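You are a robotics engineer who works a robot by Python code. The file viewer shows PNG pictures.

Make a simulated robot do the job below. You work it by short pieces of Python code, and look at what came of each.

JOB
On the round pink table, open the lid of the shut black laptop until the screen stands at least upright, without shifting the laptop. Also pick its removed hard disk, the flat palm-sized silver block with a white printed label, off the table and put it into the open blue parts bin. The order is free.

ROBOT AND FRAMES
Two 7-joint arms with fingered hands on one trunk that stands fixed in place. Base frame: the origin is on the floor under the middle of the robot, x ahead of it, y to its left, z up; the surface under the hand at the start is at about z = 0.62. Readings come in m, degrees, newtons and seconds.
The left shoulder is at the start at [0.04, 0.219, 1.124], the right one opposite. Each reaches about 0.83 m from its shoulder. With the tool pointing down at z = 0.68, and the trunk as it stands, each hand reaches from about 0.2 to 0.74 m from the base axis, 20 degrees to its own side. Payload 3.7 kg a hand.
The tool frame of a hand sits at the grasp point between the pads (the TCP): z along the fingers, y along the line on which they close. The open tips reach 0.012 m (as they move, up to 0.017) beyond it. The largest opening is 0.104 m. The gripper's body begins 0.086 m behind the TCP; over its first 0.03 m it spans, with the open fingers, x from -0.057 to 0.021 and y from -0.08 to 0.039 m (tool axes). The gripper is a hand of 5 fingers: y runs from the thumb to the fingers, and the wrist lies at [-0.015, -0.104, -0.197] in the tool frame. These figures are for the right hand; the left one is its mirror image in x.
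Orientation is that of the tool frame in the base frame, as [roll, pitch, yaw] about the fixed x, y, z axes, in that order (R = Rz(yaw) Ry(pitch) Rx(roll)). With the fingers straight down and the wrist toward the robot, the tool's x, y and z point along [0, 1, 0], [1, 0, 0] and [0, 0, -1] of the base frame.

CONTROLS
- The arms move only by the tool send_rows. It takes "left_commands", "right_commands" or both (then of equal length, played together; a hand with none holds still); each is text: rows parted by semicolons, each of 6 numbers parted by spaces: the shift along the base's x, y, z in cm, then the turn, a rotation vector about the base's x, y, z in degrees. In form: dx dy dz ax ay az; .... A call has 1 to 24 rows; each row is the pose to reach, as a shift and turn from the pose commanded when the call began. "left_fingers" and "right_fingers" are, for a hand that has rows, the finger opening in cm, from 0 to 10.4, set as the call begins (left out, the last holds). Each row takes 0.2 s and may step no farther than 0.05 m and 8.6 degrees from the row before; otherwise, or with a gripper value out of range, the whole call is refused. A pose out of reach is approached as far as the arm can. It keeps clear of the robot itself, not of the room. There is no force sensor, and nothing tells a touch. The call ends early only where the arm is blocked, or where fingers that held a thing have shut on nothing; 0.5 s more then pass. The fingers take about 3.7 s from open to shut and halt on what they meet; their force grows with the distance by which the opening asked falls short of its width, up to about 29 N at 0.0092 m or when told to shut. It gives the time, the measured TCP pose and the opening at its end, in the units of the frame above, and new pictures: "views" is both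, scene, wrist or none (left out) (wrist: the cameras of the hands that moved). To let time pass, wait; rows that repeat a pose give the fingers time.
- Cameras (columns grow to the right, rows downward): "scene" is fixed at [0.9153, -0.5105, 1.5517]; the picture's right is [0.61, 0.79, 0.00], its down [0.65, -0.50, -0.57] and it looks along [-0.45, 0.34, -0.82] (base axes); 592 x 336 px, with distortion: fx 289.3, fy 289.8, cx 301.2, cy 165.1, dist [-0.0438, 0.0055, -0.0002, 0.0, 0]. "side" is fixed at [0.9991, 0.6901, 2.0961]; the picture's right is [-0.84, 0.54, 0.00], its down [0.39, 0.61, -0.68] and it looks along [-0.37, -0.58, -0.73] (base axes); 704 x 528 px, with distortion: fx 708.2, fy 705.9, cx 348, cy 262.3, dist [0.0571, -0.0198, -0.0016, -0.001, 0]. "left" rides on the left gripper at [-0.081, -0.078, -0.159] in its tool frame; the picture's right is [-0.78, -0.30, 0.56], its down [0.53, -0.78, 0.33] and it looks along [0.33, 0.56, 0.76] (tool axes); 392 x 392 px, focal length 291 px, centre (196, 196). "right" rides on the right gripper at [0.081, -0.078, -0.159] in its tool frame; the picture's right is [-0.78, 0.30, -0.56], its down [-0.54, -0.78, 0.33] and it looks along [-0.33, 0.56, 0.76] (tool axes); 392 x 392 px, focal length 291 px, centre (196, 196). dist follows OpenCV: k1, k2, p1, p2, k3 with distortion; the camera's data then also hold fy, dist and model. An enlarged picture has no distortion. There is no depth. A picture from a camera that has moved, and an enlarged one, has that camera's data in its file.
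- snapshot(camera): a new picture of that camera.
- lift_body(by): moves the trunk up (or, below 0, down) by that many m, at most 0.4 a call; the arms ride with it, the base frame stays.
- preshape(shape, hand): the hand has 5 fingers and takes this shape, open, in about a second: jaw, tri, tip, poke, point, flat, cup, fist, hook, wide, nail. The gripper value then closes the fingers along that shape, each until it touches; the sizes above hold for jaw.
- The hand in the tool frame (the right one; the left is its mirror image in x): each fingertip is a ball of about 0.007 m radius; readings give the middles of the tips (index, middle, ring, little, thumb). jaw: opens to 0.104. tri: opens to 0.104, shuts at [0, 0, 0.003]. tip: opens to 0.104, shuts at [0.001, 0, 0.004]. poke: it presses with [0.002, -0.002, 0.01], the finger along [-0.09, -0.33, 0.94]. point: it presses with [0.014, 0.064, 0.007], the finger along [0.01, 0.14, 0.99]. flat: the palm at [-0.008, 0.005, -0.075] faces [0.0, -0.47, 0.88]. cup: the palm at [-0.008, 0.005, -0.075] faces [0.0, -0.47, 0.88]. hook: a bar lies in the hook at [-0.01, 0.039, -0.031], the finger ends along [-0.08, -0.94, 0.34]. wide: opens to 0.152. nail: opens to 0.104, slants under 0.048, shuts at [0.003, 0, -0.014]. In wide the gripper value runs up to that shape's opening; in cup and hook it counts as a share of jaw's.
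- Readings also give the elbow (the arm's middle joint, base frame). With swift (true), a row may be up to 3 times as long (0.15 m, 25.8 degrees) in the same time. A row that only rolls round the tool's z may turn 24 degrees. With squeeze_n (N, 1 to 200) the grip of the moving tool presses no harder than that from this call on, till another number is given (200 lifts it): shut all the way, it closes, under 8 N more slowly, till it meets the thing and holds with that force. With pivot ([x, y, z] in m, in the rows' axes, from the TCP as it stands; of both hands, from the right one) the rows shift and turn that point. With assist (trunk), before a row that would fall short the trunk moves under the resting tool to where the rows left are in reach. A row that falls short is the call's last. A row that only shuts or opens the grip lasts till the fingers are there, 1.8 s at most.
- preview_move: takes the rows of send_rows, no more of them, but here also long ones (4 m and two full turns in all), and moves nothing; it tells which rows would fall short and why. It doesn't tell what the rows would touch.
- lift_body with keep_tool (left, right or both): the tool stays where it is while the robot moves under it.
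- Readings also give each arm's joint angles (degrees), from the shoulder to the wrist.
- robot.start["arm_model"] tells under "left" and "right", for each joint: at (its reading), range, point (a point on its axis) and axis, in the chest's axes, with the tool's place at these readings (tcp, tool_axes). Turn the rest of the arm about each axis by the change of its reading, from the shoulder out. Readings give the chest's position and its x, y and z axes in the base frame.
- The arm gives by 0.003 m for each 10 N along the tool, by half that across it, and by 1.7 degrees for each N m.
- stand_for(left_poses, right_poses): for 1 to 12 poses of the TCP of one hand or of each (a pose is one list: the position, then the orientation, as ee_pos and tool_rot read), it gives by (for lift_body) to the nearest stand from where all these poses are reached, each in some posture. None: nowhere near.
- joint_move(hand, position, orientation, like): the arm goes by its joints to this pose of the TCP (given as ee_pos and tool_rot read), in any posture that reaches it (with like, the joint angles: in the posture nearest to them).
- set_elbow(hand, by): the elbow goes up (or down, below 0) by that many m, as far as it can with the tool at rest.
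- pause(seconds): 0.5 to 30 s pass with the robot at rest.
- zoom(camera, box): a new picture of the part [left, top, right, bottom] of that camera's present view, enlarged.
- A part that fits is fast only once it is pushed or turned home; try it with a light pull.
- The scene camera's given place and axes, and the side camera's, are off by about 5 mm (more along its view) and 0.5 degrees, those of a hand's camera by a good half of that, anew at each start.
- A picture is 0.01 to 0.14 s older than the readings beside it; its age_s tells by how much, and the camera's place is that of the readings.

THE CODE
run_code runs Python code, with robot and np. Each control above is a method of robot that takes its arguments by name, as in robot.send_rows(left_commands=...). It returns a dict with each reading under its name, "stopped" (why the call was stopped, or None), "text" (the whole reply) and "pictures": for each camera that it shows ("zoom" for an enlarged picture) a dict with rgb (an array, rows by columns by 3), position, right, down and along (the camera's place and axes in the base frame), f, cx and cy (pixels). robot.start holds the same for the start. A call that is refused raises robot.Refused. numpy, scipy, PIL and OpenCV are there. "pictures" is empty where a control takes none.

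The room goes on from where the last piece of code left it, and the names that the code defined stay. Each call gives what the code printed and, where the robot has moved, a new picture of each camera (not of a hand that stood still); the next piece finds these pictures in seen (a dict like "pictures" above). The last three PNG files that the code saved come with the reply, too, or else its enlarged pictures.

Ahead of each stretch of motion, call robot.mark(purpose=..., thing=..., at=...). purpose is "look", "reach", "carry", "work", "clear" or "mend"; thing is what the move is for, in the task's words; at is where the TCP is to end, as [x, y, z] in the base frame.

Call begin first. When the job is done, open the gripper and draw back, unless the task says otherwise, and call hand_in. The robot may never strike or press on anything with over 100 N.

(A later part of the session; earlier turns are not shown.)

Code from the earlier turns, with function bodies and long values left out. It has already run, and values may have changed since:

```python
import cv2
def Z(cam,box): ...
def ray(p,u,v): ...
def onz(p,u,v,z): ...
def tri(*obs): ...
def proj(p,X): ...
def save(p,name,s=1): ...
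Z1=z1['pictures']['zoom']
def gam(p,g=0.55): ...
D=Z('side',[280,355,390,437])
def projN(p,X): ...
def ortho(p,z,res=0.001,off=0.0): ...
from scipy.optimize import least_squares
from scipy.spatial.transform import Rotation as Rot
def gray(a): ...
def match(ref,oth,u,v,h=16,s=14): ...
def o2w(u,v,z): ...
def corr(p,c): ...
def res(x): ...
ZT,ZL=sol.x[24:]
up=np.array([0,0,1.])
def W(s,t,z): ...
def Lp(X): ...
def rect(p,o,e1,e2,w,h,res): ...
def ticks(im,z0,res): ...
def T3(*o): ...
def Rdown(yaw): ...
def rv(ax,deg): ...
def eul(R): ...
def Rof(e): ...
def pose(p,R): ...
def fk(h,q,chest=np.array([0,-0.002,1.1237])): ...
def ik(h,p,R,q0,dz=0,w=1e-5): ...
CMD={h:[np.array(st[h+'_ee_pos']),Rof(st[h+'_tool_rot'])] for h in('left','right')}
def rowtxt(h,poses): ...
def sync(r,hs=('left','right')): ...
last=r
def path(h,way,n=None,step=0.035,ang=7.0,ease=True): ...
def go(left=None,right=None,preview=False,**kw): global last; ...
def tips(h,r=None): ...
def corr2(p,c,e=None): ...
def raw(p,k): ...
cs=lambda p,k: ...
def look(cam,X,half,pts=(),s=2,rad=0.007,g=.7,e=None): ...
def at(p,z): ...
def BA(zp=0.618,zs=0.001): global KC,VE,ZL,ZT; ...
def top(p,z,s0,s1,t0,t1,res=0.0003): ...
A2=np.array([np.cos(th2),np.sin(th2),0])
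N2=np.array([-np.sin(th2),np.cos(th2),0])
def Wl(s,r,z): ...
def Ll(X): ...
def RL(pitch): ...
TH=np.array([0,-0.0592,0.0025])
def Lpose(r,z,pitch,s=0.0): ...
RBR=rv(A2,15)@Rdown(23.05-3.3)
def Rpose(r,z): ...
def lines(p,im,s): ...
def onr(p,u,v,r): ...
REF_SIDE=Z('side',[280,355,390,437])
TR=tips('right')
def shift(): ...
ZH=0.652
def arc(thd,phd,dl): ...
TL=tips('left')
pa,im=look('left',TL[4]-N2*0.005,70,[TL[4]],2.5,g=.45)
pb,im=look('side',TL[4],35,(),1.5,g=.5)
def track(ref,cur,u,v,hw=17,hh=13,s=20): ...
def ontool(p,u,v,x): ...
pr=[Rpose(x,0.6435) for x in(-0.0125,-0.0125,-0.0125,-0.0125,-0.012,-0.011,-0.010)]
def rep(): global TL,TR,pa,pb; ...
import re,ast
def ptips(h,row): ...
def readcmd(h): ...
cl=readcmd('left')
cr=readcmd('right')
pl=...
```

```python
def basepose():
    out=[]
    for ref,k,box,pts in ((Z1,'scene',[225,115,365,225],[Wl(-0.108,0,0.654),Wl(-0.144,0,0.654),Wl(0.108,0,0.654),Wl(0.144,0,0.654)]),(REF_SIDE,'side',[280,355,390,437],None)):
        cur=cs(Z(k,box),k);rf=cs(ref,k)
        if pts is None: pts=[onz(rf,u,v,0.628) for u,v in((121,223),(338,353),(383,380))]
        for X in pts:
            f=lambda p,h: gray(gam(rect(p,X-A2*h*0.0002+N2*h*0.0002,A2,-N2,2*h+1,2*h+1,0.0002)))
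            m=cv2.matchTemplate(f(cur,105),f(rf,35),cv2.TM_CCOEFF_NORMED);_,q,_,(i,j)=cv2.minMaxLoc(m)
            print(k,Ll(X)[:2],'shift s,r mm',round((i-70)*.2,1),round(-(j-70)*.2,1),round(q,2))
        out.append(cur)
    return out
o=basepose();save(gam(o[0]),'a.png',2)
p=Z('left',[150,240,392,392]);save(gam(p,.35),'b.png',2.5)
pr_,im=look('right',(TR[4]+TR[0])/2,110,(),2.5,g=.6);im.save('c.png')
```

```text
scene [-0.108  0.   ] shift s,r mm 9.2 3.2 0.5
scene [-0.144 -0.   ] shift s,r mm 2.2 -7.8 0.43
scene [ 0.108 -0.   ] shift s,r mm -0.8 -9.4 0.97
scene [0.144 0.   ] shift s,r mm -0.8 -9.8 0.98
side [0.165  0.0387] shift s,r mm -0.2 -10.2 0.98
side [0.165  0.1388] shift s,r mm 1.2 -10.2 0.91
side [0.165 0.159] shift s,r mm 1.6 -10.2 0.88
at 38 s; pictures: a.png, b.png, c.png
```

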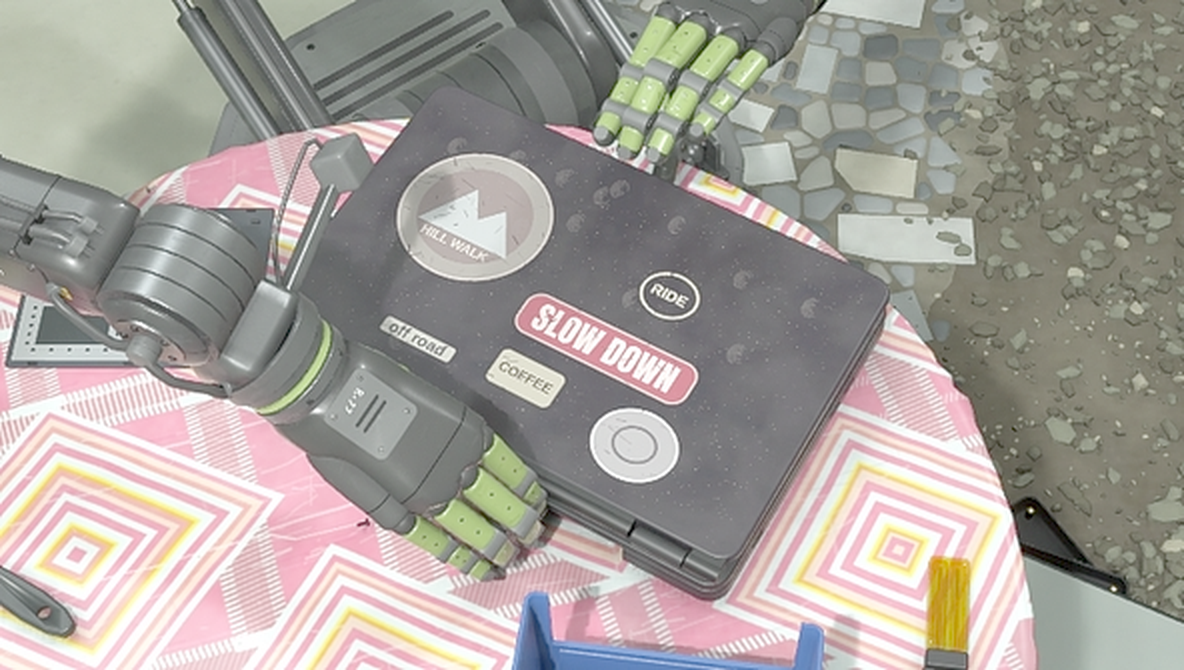

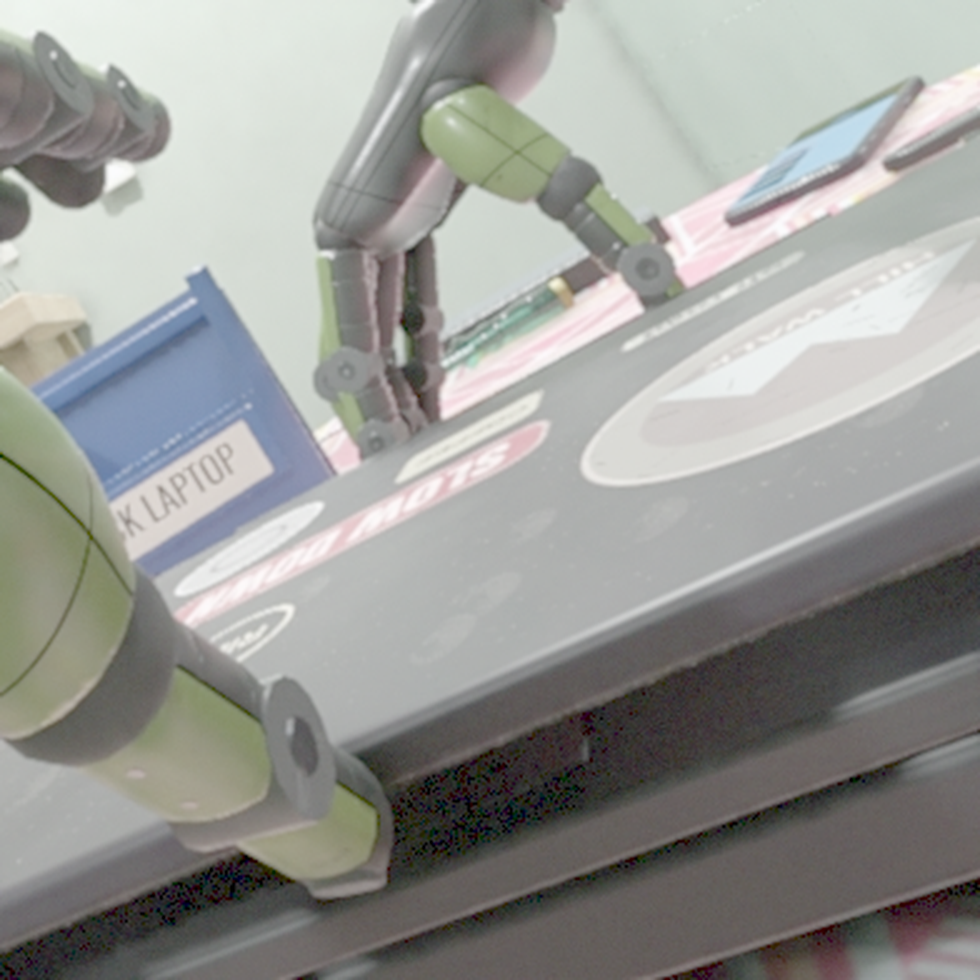

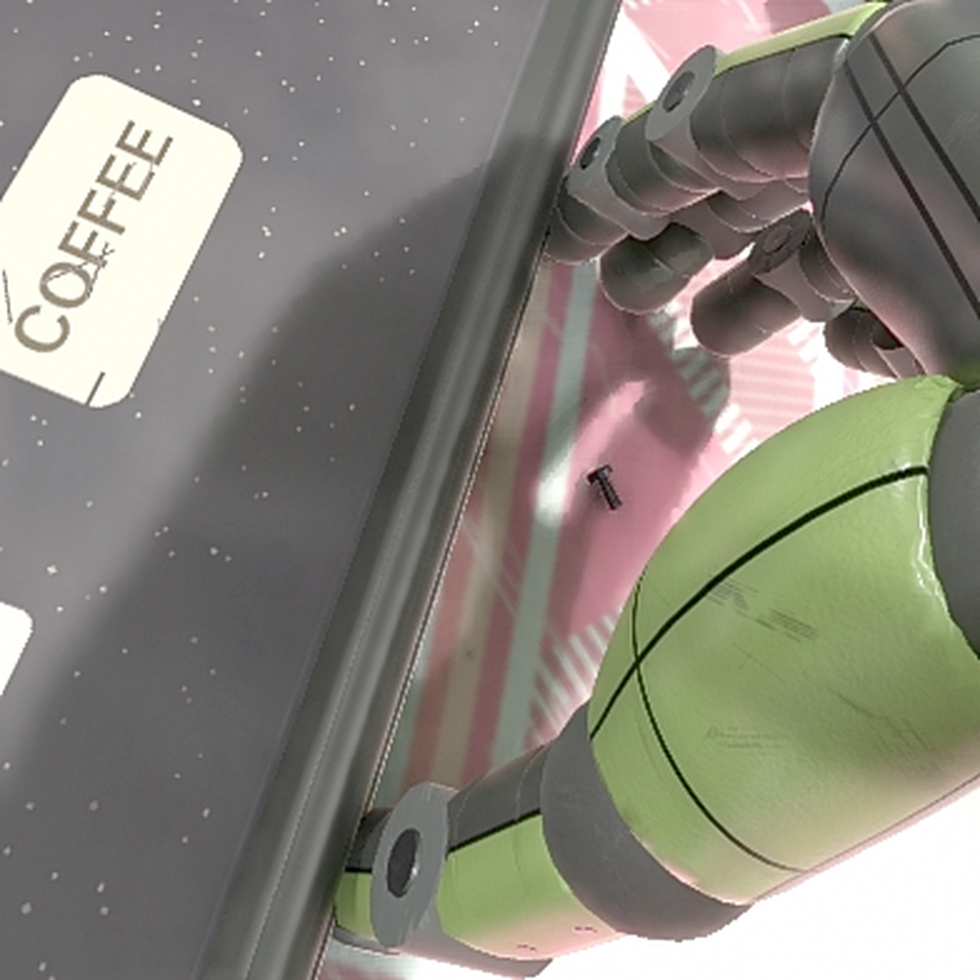

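```python
def arc2(thd,pitch,dr,dt,hr,beta=None,extra=0):
    rb=0.0072;b=np.radians(min(90,(thd-2.3)+(pitch-61.5)) if beta is None else beta)
    c=np.array([0.219+rb*np.cos(b)-dr-extra,-0.0038-rb*np.sin(b)+dt]);t=np.radians(thd)
    return Lpose(hr+c[0]*np.cos(t)-c[1]*np.sin(t),ZH+c[0]*np.sin(t)+c[1]*np.cos(t),pitch)
x=arc2(2.3,61.5,0.0095,0.0087,-0.0078);print(Ll(x[0]+x[1]@TH))
pl=[arc2(t,p,d,0.0087,-0.0078) for t,p,d in((3.0,64.5,0.0093),(4.0,68,0.009),(5.5,71.5,0.0086),(7.5,75,0.008),(10,78,0.0075),(13,80,0.007))]
if go(left=pl,preview=True): r=go(left=pl)
def rep():
    global TL,TR,pa,pb
    TL=tips('left');TR=tips('right');print(Ll(TL[4]),Ll(TR[[0,4]]))
    for h in('left','right'): print(h,'give mm',1000*(Ll(last[h+'_ee_pos'])-Ll(CMD[h][0])))
    o=basepose();save(gam(o[1]),'c.png',1.5)
    pa,im=look('left',TL[4]-N2*0.005,70,(),2.2,g=.45);im.save('a.png')
    pb,im=look('side',TL[4],45,(),1.3,g=.5);im.save('b.png')
rep()
```

```text
[-0.      0.2085  0.6656]
every row is in reach
left fingertips at the last pose, as now bent (base frame): [[0.378, -0.1, 0.818], [0.394, -0.095, 0.819], [0.408, -0.085, 0.82], [0.414, -0.061, 0.821], [0.374, -0.077, 0.7]]
t 39.6 stopped None chest [0.0006, -0.001, 0.9144]
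left cmd [ 0.3778 -0.0861  0.7612] [100.    -0.    23.05] meas [0.376, -0.0821, 0.7598] [101.4, 0.1, 23.5] open 0.0998 
 tips [[-0.0058, 0.0577, 0.0029], [0.0108, 0.0583, 0.0043], [0.0281, 0.0602, -0.0004], [0.0426, 0.0573, -0.0189], [0.0009, -0.051, 0.0042]] 
 q [18.9, 29.5, -51.7, 116.3, 3.8, 15.2, 33.0] elbow [0.1442, 0.3614, 0.6497]
[0.0006 0.2071 0.709 ] [[ 0.0445 -0.0205  0.6427]
 [-0.0506 -0.0213  0.6427]]
left give mm [-0.117   4.3512 -1.39  ]
right give mm [-0.1173 -6.0224  1.325 ]
scene [-0.108  0.   ] shift s,r mm 7.0 3.8 0.55
scene [-0.144 -0.   ] shift s,r mm 1.6 -11.0 0.44
scene [ 0.108 -0.   ] shift s,r mm -0.4 -11.6 0.95
scene [0.144 0.   ] shift s,r mm -0.4 -11.6 0.89
side [0.165  0.0387] shift s,r mm -0.2 -11.8 0.99
side [0.165  0.1388] shift s,r mm 0.4 -11.8 0.95
side [0.165 0.159] shift s,r mm 0.4 -12.0 0.89
at 40 s; pictures: scene, left, side, c.png, a.png, b.png
```

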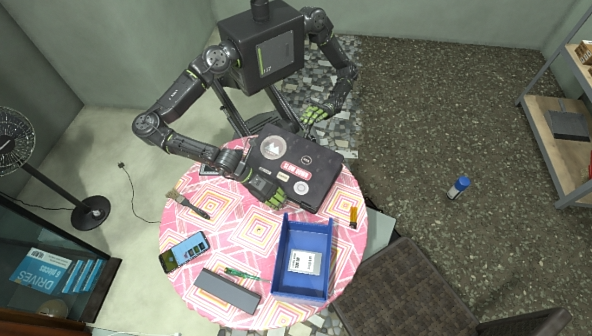

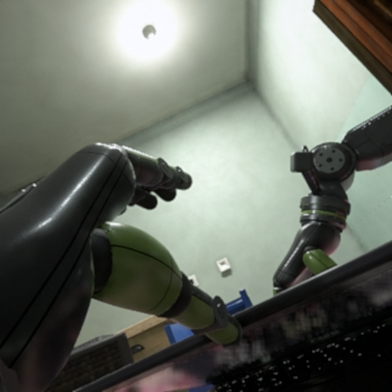

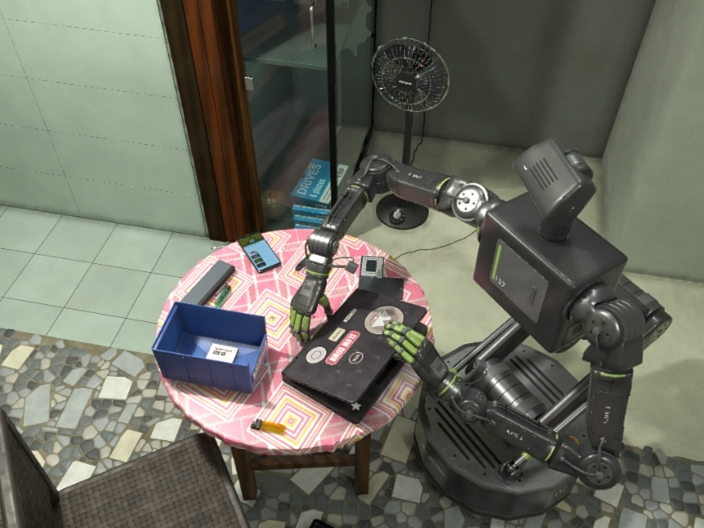

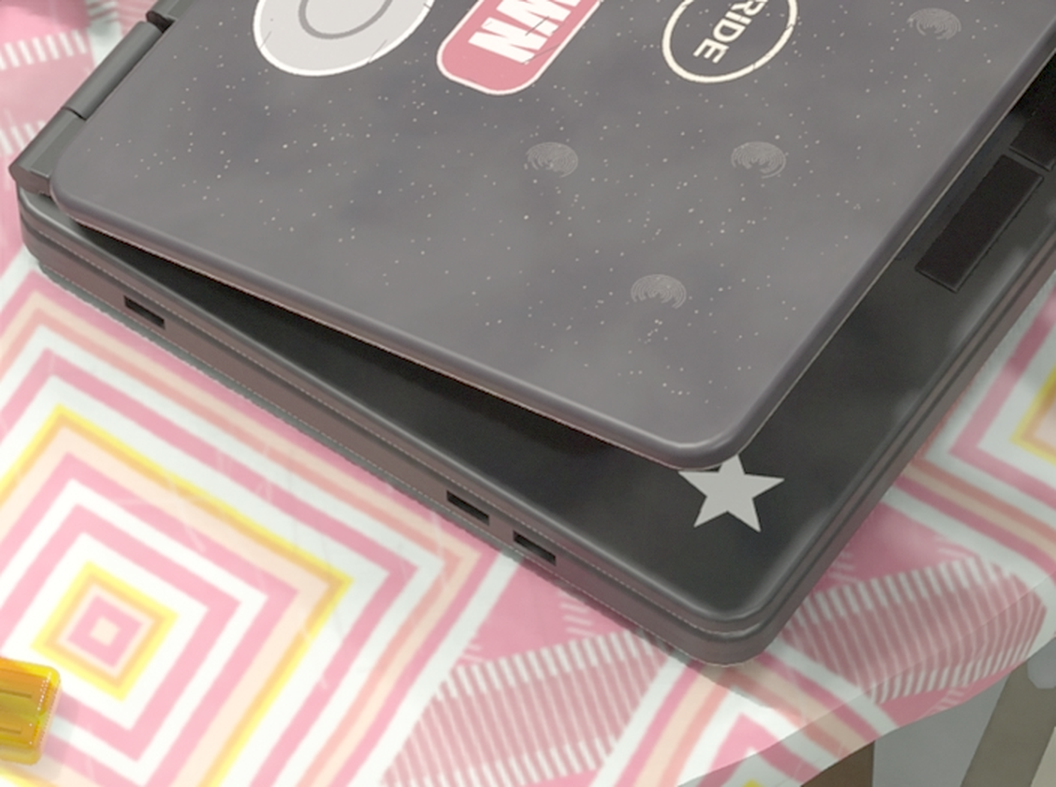

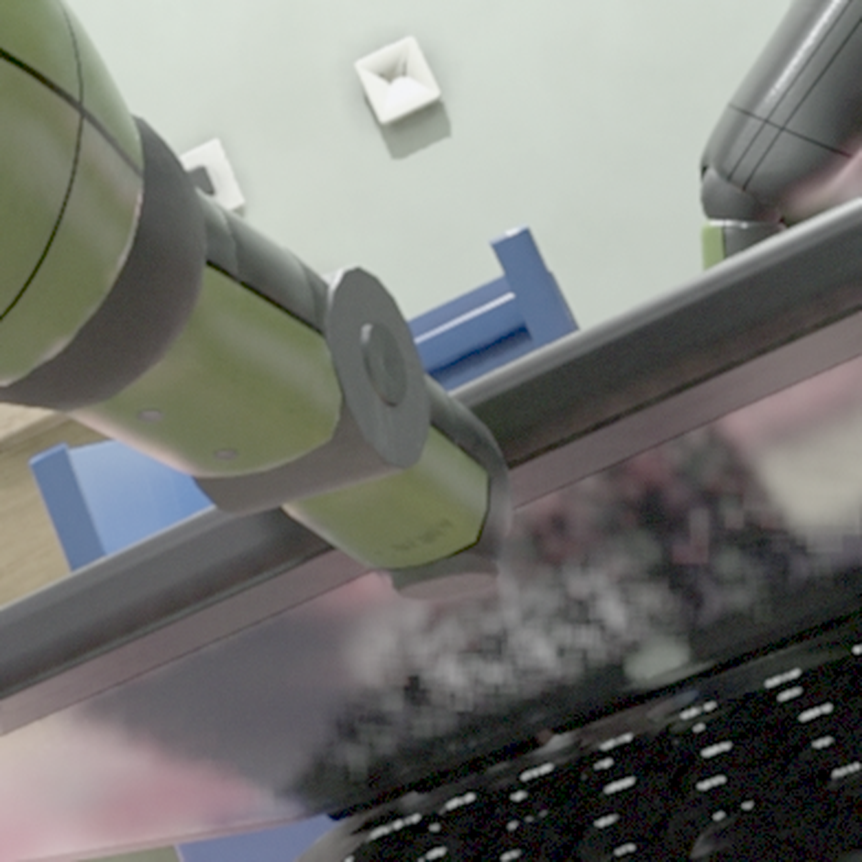

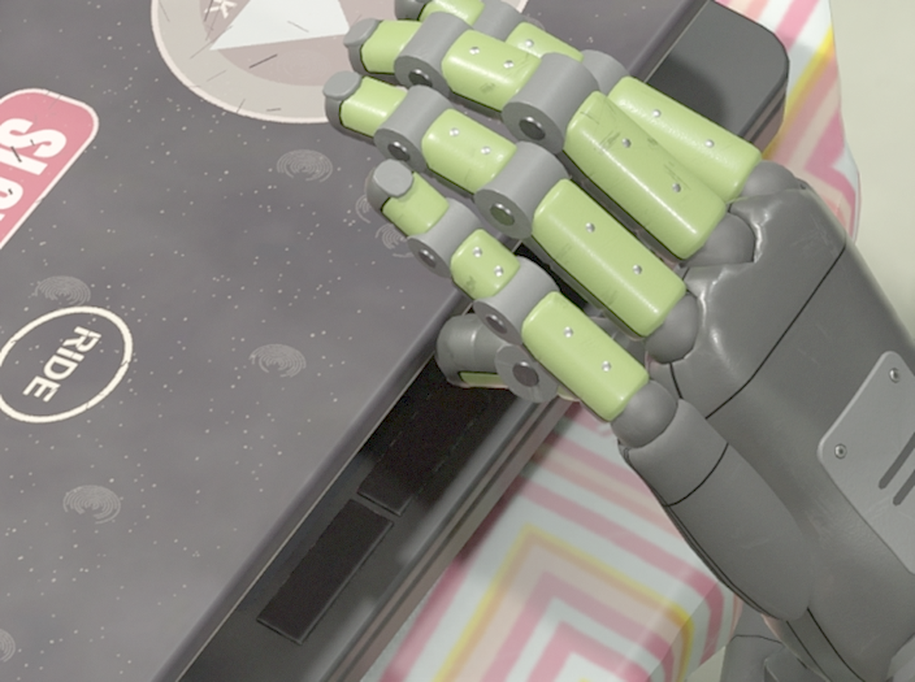

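```python
print(last['right_tool_rot'],eul(RBR),last['chest axes'],last['right_fingertips'],last['right_opening'])
X,e=tri((pa,420/2.2,485/2.2),(pb,468/1.3,355/1.3));print('thumb',Ll(X),e)
Dc=cs(D,'side')
RIDE=Ll(onz(Dc,945/1.8,177/1.8,ZL));PRINT=Ll(onz(Dc,872/1.8,522/1.8,ZL));print(RIDE,PRINT)
def lidpt(L,thd,hr,hs=0):
    t=np.radians(thd);dz=L[2]-ZH;return Wl(L[0]+hs,hr+L[1]*np.cos(t)-dz*np.sin(t),ZH+L[1]*np.sin(t)+dz*np.cos(t))
s=least_squares(lambda x: proj(Dc,lidpt(PRINT,x[0],x[1]))-np.array([659,291])/1.5,[14,-0.011]);print(s.x)
def tolid(X,thd,hr):
    L=Ll(X);t=np.radians(thd);a,b=L[1]-hr,L[2]-ZH;return np.array([a*np.cos(t)+b*np.sin(t),-a*np.sin(t)+b*np.cos(t)])
print('tri',tolid(X,s.x[0],-0.011),'read',tolid(TL[4],s.x[0],-0.011),'cmd',tolid(CMD['left'][0]+CMD['left'][1]@TH,s.x[0],-0.011))
```

```text
[-179.3, -14.4, 109.1] [-179.1163  -14.9745  109.6339] [[1.0, 0.0, -0.0001], [0.0, 1.0, 0.0007], [0.0001, -0.0007, 1.0]] [[0.0028, 0.0486, 0.0044], [-0.0107, 0.0483, 0.0039], [-0.0282, 0.0502, -0.0005], [-0.0429, 0.0511, -0.0161], [-0.0043, -0.0463, 0.0037]] 0.0845
thumb [0.0002 0.2082 0.708 ] [0.0010182908895508304, 0.0010182908895508386]
[0.0492 0.1447 0.6573] [0.1276 0.1786 0.6573]
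[15.0569 -0.0124]
tri [ 0.2263 -0.0029] read [ 0.2254 -0.0016] cmd [ 0.2213 -0.0073]
at 40 s; pictures: none, as the robot has not moved
```

```python
Rt=Rof(last['left_tool_rot']);Pt=np.array(last['left_ee_pos'])
print('IP',ontool(pa,383/2.2,363/2.2,-0.0085),ontool(pb,525/1.3,372/1.3,0.0085))
print('tip',ontool(pa,420/2.2,485/2.2,0),ontool(pb,468/1.3,355/1.3,0))
print('nail',ontool(pa,500/2.2,588/2.2,-0.004))
print('mcp',ontool(pa,45/2.2,270/2.2,0))
p=Z('left',[170,270,270,370]);save(gam(p,.5),'a.png',2.2)
p,im=look('scene',TL[4],30,[X],2,g=.5);im.save('b.png')
p,im=look('right',TL[4],60,[X],2,g=.5) if 0<proj(robot.snapshot(camera='right')['pictures']['right'],TL[4])[0]<392 else (None,None)
```

```text
IP [-0.0085 -0.044  -0.0119] [ 0.0085 -0.0404 -0.0187]
tip [ 0.     -0.0515  0.004 ] [ 0.     -0.0547  0.004 ]
nail [-0.004  -0.0619  0.0045]
mcp [ 0.     -0.0343 -0.0449]
at 40 s; pictures: a.png, b.png
```

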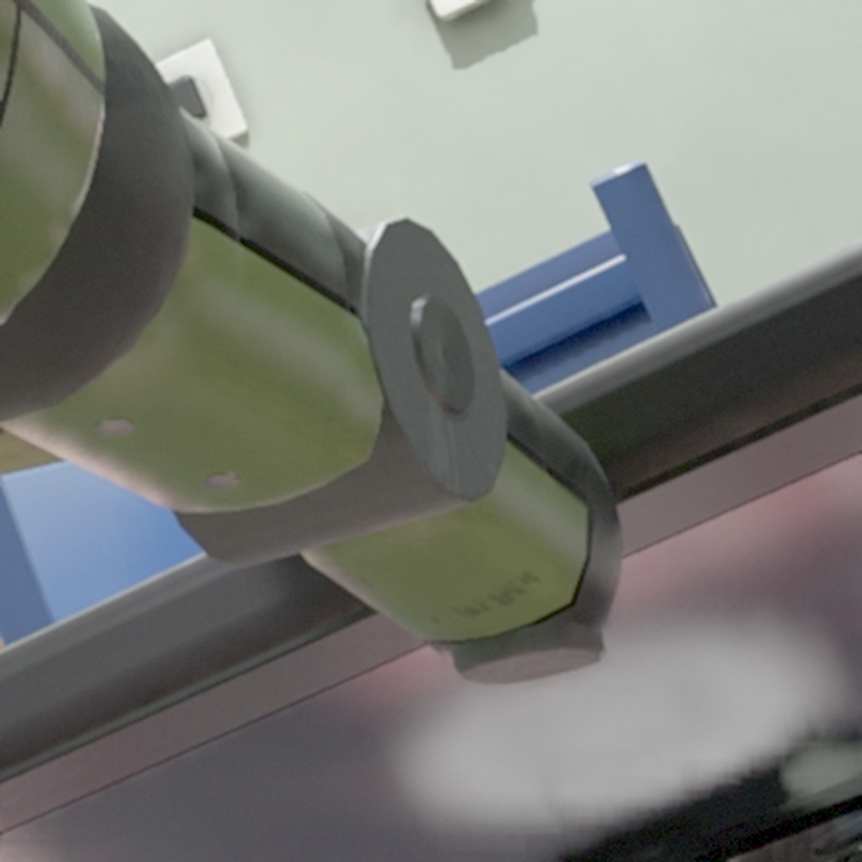

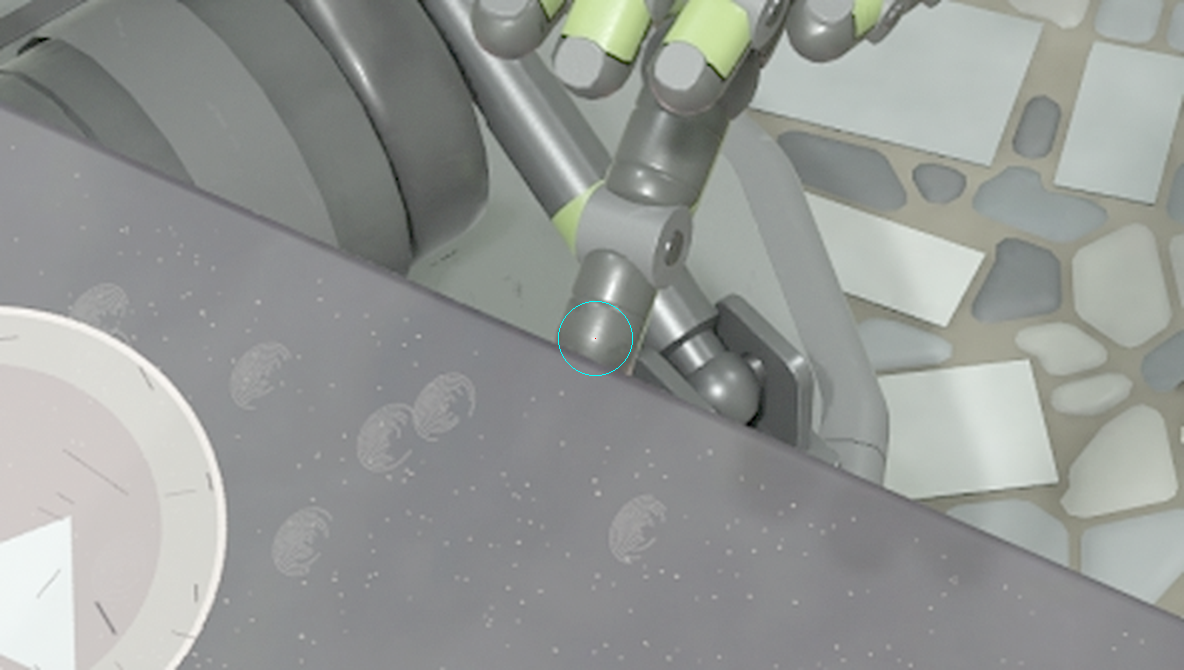

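```python
def arc3(thd,pitch,cr_,ct,hr):
    t=np.radians(thd);return Lpose(hr+cr_*np.cos(t)-ct*np.sin(t),ZH+cr_*np.sin(t)+ct*np.cos(t),pitch)
pl=[arc3(t,p,c,-0.0073,-0.011) for t,p,c in((17,82.5,0.2216),(20.5,85,0.2218),(25,86.5,0.2218),(30,87.5,0.2216),(35,88,0.2213),(40,88,0.2210),(44,88,0.2207))]
if go(left=pl,preview=True): r=go(left=pl)
rep()
print('read',tolid(TL[4],44,-0.011))
```

```text
every row is in reach
left fingertips at the last pose, as now bent (base frame): [[0.392, -0.133, 0.917], [0.408, -0.127, 0.918], [0.422, -0.117, 0.919], [0.428, -0.094, 0.917], [0.396, -0.128, 0.808]]
t 41.5 stopped None chest [0.0007, -0.0013, 0.9144]
left cmd [ 0.3948 -0.1261  0.8593] [92.   -0.   23.05] meas [0.3948, -0.1244, 0.8599] [92.7, 0.3, 23.1] open 0.0983 
 tips [[-0.0058, 0.0577, 0.0029], [0.0108, 0.0583, 0.0043], [0.0281, 0.0602, -0.0004], [0.0426, 0.0573, -0.0189], [0.0, -0.0574, 0.0016]] 
 q [26.7, 17.3, -49.6, 116.0, 5.4, 8.7, 32.8] elbow [0.1903, 0.298, 0.6464]
[0.0003 0.1559 0.8025] [[ 0.0445 -0.0213  0.6439]
 [-0.0523 -0.0226  0.6447]]
left give mm [0.6202 1.5661 0.5889]
right give mm [-1.2333 -6.0909  2.025 ]
scene [-0.108  0.   ] shift s,r mm 9.2 3.0 0.49
scene [-0.144 -0.   ] shift s,r mm 2.2 -10.8 0.43
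scene [ 0.108 -0.   ] shift s,r mm -0.4 -12.2 0.78
scene [0.144 0.   ] shift s,r mm -0.4 -12.0 0.78
side [0.165  0.0387] shift s,r mm -0.2 -11.8 0.99
side [0.165  0.1388] shift s,r mm 0.4 -11.6 0.95
side [0.165 0.159] shift s,r mm 0.4 -12.0 0.89
read [ 0.2246 -0.0077]
at 41 s; pictures: scene, left, side, c.png, a.png, b.png
```

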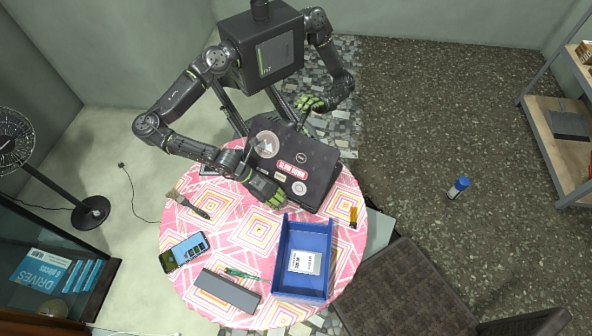

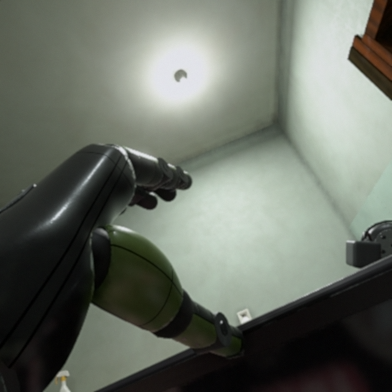

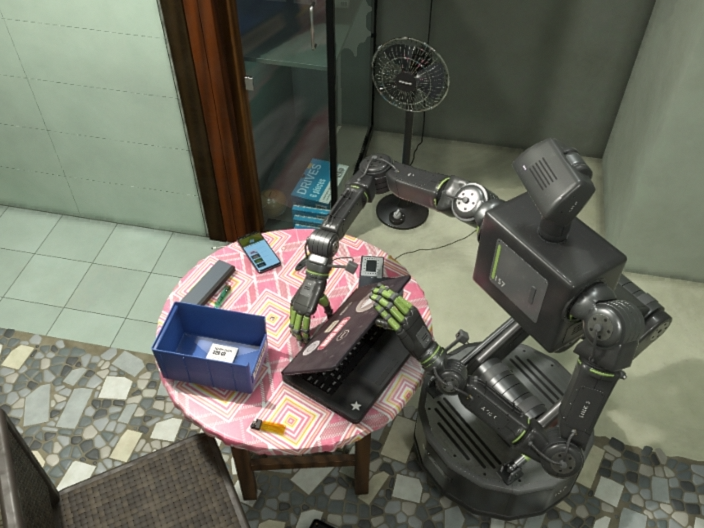

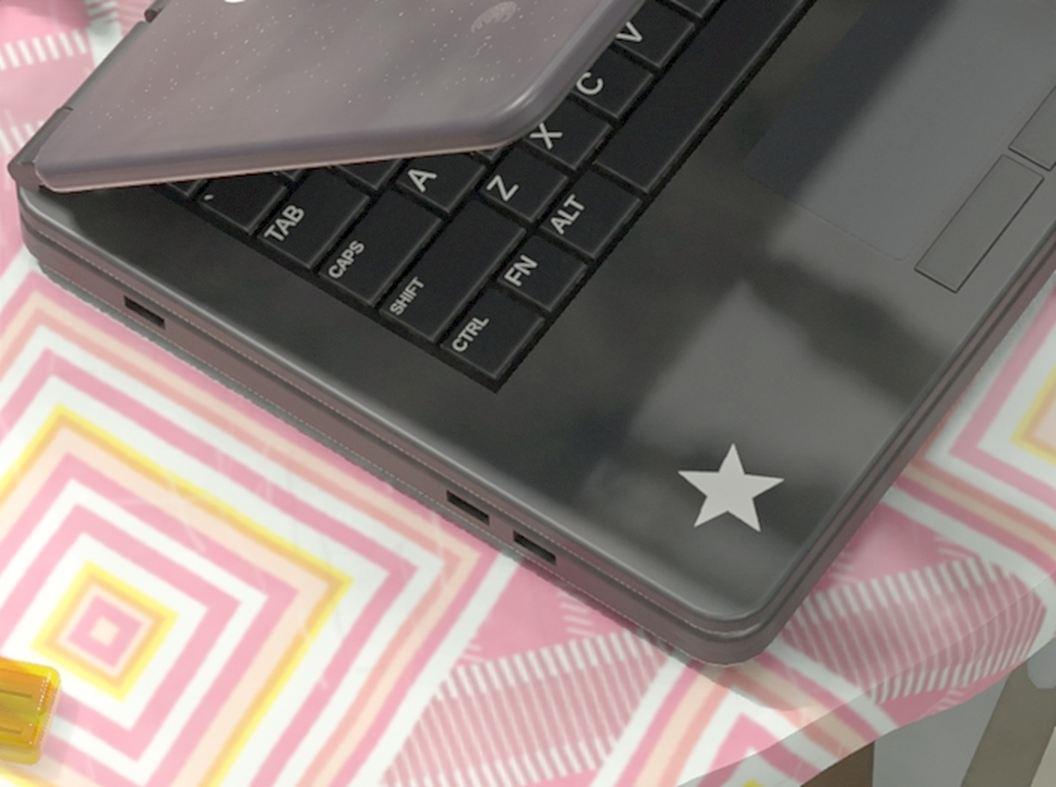

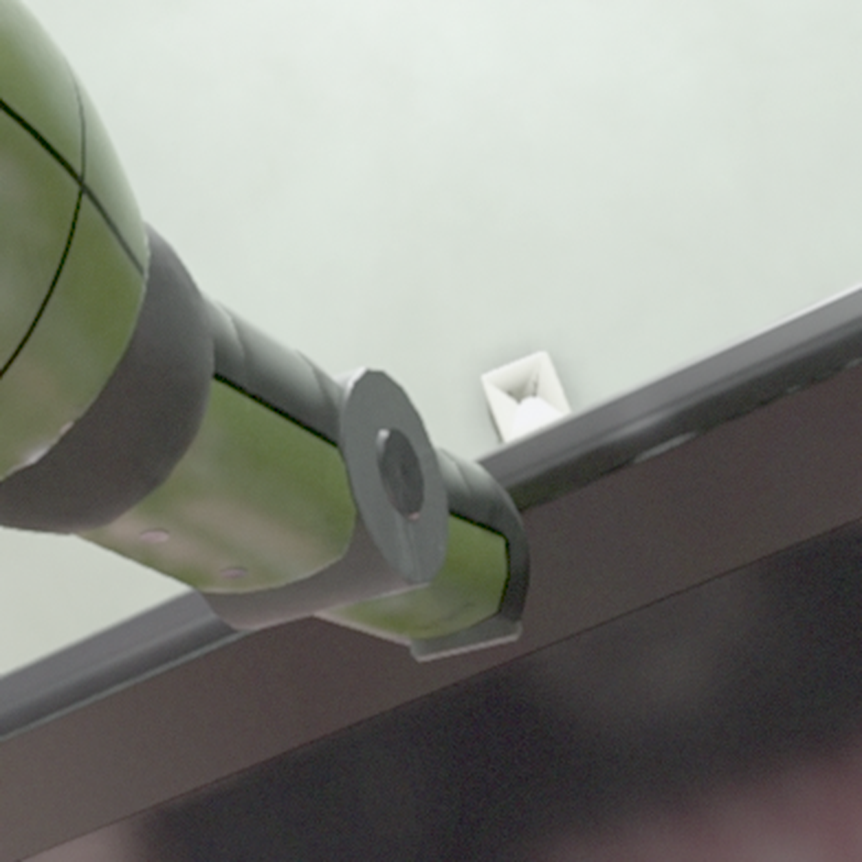

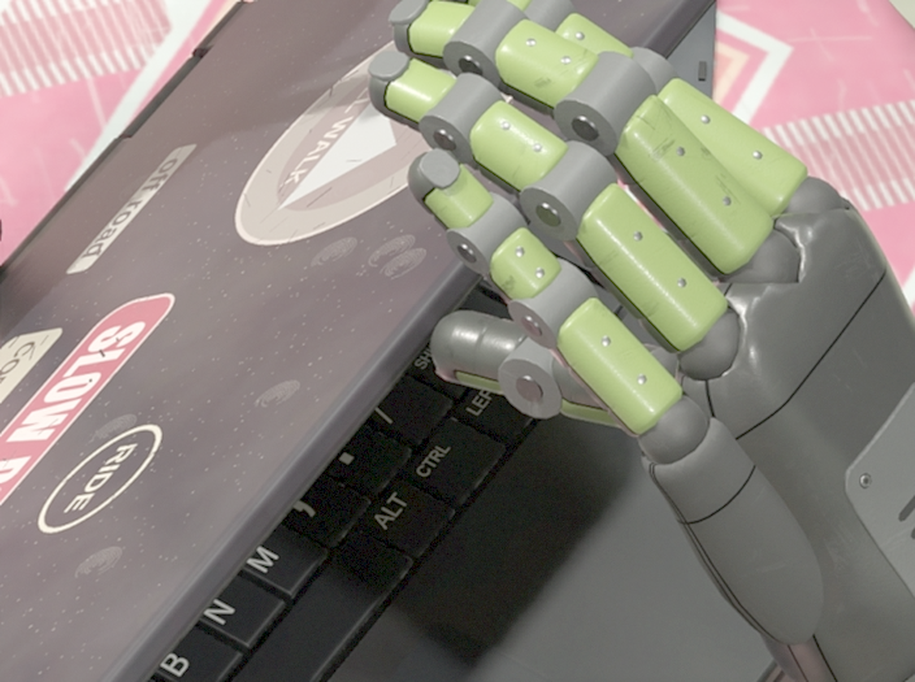

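```python
robot.mark(purpose='mend',thing='laptop base',at=[float(x) for x in CMD['right'][0]+N2*0.011])
pl=[arc3(t,88,c,ct,hr) for t,c,ct,hr in((45.5,0.2195,-0.0095,-0.0105),(47.5,0.217,-0.011,-0.0095),(49.5,0.2145,-0.0115,-0.008),(51,0.2125,-0.0115,-0.0065),(52,0.212,-0.0115,-0.005))]
p0=CMD['right'][0].copy()
pr=[(p0+(N2*0.011-up*0.0015)*k,RBR) for k in(0.15,0.4,0.65,0.85,1)]
r=go(left=pl,right=pr)
rep()
print('read',tolid(TL[4],52,-0.005))
```

```text
t 43.0 stopped None chest [0.0005, -0.0016, 0.9144]
left cmd [ 0.402  -0.1429  0.8712] [92.   -0.   23.05] meas [0.4016, -0.1425, 0.872] [92.4, 0.4, 23.0] open 0.0953 
 tips [[-0.0058, 0.0577, 0.0029], [0.0108, 0.0583, 0.0043], [0.0281, 0.0602, -0.0004], [0.0426, 0.0573, -0.0189], [-0.001, -0.0583, 0.0014]] 
 q [29.1, 13.8, -50.1, 113.6, 5.4, 6.9, 32.6] elbow [0.2055, 0.2781, 0.6471]
right cmd [ 0.4527 -0.2725  0.644 ] [-179.1163  -14.9745  109.6339] meas [0.4557, -0.2778, 0.6452] [-179.4, -14.4, 109.1] open 0.0851 
 tips [[0.003, 0.0503, 0.0039], [-0.0105, 0.0491, 0.0034], [-0.0282, 0.0502, -0.0005], [-0.0429, 0.0511, -0.0161], [-0.0054, -0.0489, 0.0028]] 
 q [44.7, 72.7, -52.1, 110.9, 79.5, -50.1, 18.5] elbow [0.1244, -0.5191, 0.8455]
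[-0.0016  0.1366  0.8137] [[ 0.047  -0.0096  0.6417]
 [-0.0525 -0.0114  0.6416]]
left give mm [-0.2095  0.4957  0.7706]
right give mm [ 0.642  -6.0431  1.225 ]
scene [-0.108  0.   ] shift s,r mm 10.4 14.0 0.44
scene [-0.144 -0.   ] shift s,r mm 3.0 -2.6 0.45
scene [ 0.108 -0.   ] shift s,r mm -0.8 1.0 0.7
scene [0.144 0.   ] shift s,r mm -0.8 1.2 0.71
side [0.165  0.0387] shift s,r mm -1.0 2.0 0.98
side [0.165  0.1388] shift s,r mm -1.4 1.8 0.95
side [0.165 0.159] shift s,r mm -1.4 2.0 0.98
read [ 0.2146 -0.012 ]
at 45 s; pictures: scene, right, left, side, c.png, a.png, b.png
```

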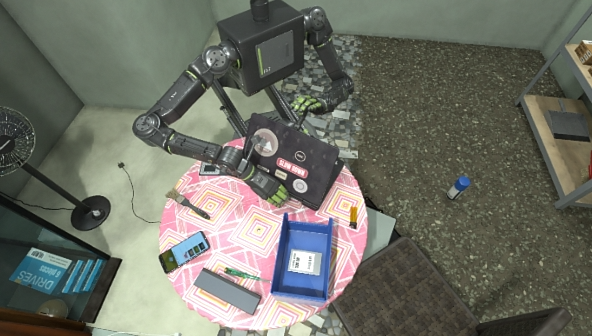

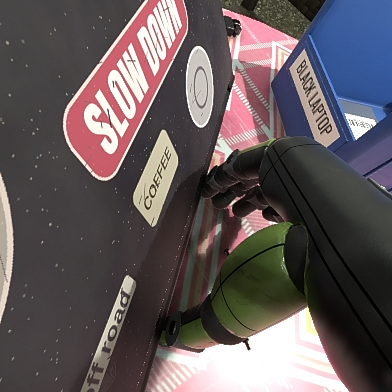

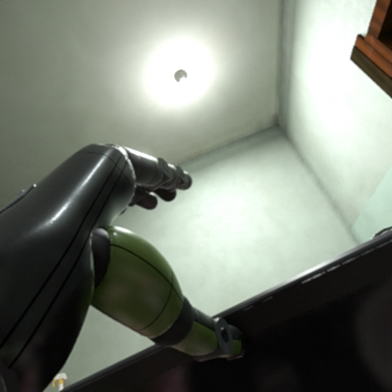

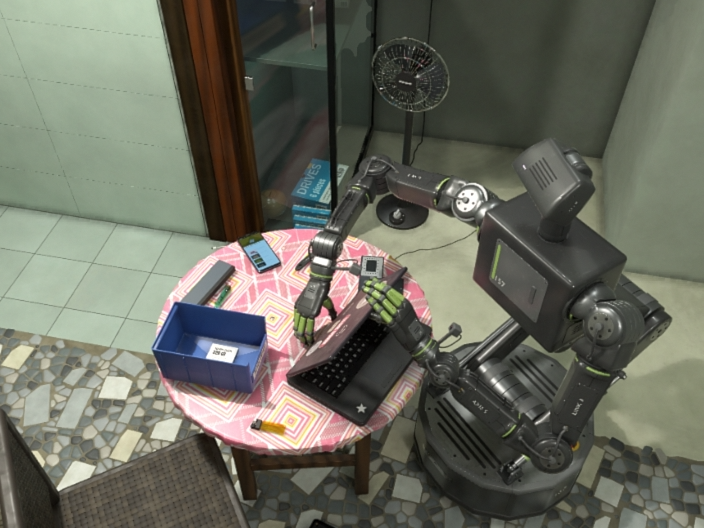

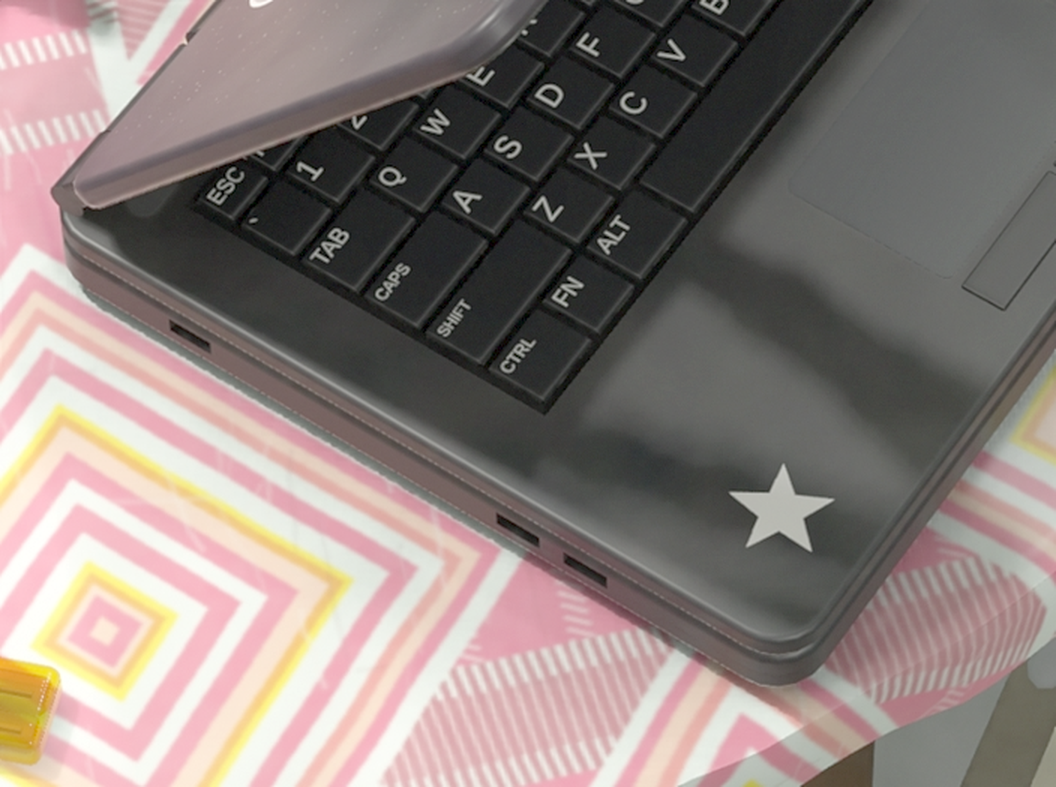

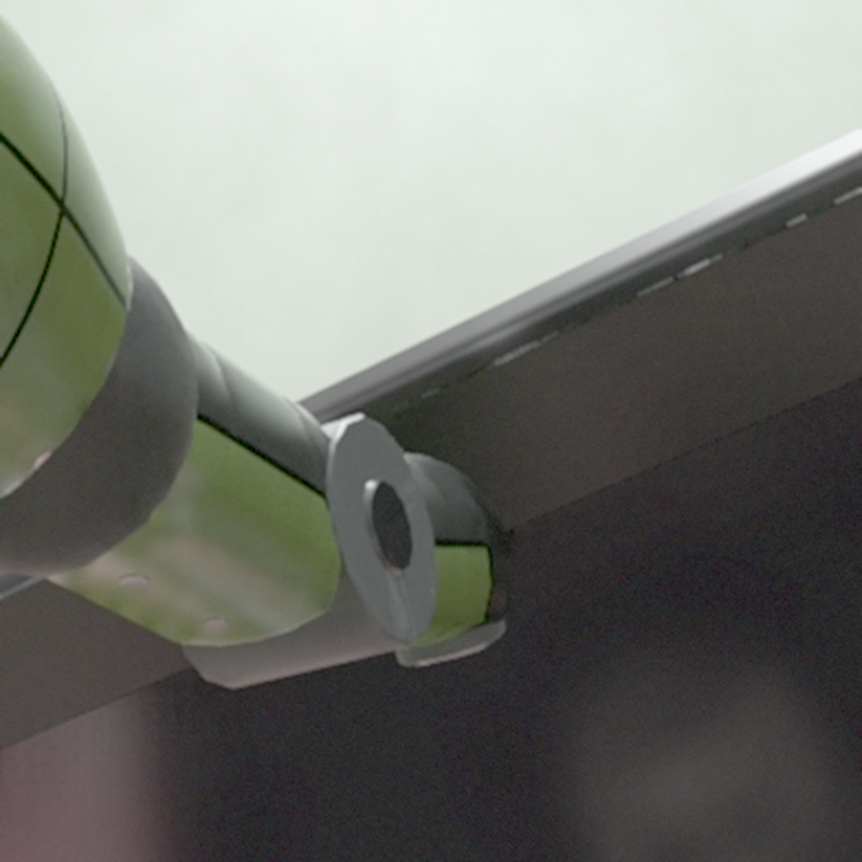

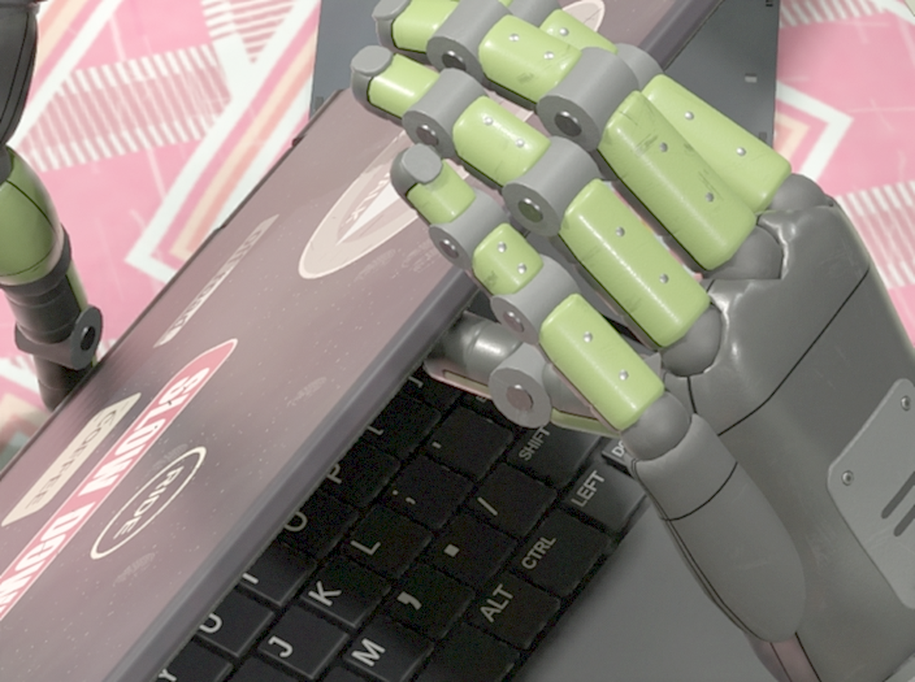

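```python
c=Ll(CMD['left'][0]+CMD['left'][1]@TH);HR=0.0015
rad=np.hypot(c[1]-HR,c[2]-ZH);t0=np.degrees(np.arctan2(c[2]-ZH,c[1]-HR)+np.arcsin(0.0115/rad));c0=np.sqrt(rad**2-0.0115**2);print(t0,c0)
ths=t0+(103-t0)*np.array([0.003,0.01,0.03,0.07,0.14,0.23,0.34,0.46,0.58,0.70,0.81,0.90,0.965,1])
pl=[arc3(t,88-24*(t-t0)/(103-t0),c0-0.002*(t-t0)/(103-t0),-0.0115,HR) for t in ths]
pr=path('right',[(Rpose(-0.045,0.655)[0]-A2*0.005,RBR),(Rpose(-0.11,0.71)[0]-A2*0.03,RBR),(Rpose(-0.20,0.77)[0]-A2*0.05,RBR)],n=11)
pr=pr+[pr[-1]]*3
for t,(p,R) in zip(ths,pr):
    print(round(t),tolid(p+R@[0.081,-0.078,-0.159],t,HR),tolid(p+R@[0.024,0,-0.08],t,HR))
robot.mark(purpose='work',thing='lid of the laptop',at=[float(x) for x in pl[-1][0]])
ok=min(tolid(p+R@[0.081,-0.078,-0.159],t,HR)[1] for t,(p,R) in zip(ths,pr))>0.055
if go(left=pl,right=pr,preview=True) and ok:
    r=go(left=pl,right=pr,right_fingers=9.6)
    rep()
```

```text
53.411616021936176 0.20777795688267386
54 [0.1487 0.0871] [0.0515 0.0636]
54 [0.1433 0.104 ] [0.0459 0.0811]
55 [0.1419 0.1209] [0.0441 0.0997]
57 [0.1481 0.1391] [0.0497 0.1212]
60 [0.163  0.1557] [0.0636 0.1439]
65 [0.1823 0.1687] [0.0824 0.1646]
70 [0.205  0.1755] [0.1051 0.181 ]
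76 [0.2307 0.1759] [0.1319 0.1916]
82 [0.2568 0.1703] [0.1602 0.1963]
88 [0.2824 0.159 ] [0.189  0.1948]
94 [0.3059 0.1455] [0.2163 0.19  ]
98 [0.3163 0.1213] [0.2304 0.1726]
101 [0.3226 0.1033] [0.2398 0.1594]
103 [0.3256 0.0935] [0.2445 0.1521]
every row is in reach
left fingertips at the last pose, as now bent (base frame): [[0.483, -0.348, 0.96], [0.499, -0.343, 0.961], [0.514, -0.333, 0.963], [0.52, -0.31, 0.969], [0.468, -0.298, 0.857]]
right fingertips at the last pose, as now bent (base frame): [[0.532, -0.455, 0.769], [0.535, -0.468, 0.765], [0.542, -0.484, 0.765], [0.549, -0.501, 0.777], [0.442, -0.496, 0.769]]
t 48.5 stopped None chest [-0.0, -0.0031, 0.916]
left cmd [ 0.4773 -0.3198  0.9094] [116.     0.    23.05] meas [0.4773, -0.3193, 0.9094] [116.3, 0.2, 23.1] open 0.0952 
 tips [[-0.0058, 0.0577, 0.0029], [0.0108, 0.0583, 0.0043], [0.0281, 0.0602, -0.0004], [0.0426, 0.0573, -0.0189], [0.0001, -0.0562, 0.0016]] 
 q [70.0, -6.2, -68.3, 81.9, 8.0, -15.2, 54.5] elbow [0.337, 0.1653, 0.8144]
right cmd [ 0.4858 -0.4757  0.7725] [-179.1163  -14.9745  109.6339] meas [0.4855, -0.4758, 0.7713] [-179.1, -15.0, 109.5] open 0.0957 
 tips [[0.0059, 0.0544, 0.004], [-0.0109, 0.055, 0.0039], [-0.0281, 0.0545, 0.001], [-0.0427, 0.0548, -0.0176], [-0.0005, -0.056, 0.0025]] 
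 q [59.8, 74.2, -39.7, 73.9, 102.6, -79.2, -19.0] elbow [0.1334, -0.5185, 0.8792]
[ 0.0001 -0.0333  0.8583] [[ 0.0012 -0.2005  0.7681]
 [-0.1094 -0.2006  0.7696]]
left give mm [0.2237 0.4757 0.0046]
right give mm [-0.3186  0.0731 -1.2241]
scene [-0.108  0.   ] shift s,r mm 8.2 4.6 0.41
scene [-0.144 -0.   ] shift s,r mm 7.2 4.2 0.55
scene [ 0.108 -0.   ] shift s,r mm -13.4 -12.4 0.53
scene [0.144 0.   ] shift s,r mm -9.4 0.2 0.28
side [0.165  0.0387] shift s,r mm -0.8 2.6 0.98
side [0.165  0.1388] shift s,r mm -0.8 2.2 0.95
side [0.165 0.159] shift s,r mm -0.8 2.2 0.98
at 50 s; pictures: scene, right, left, side, c.png, a.png, b.png
```

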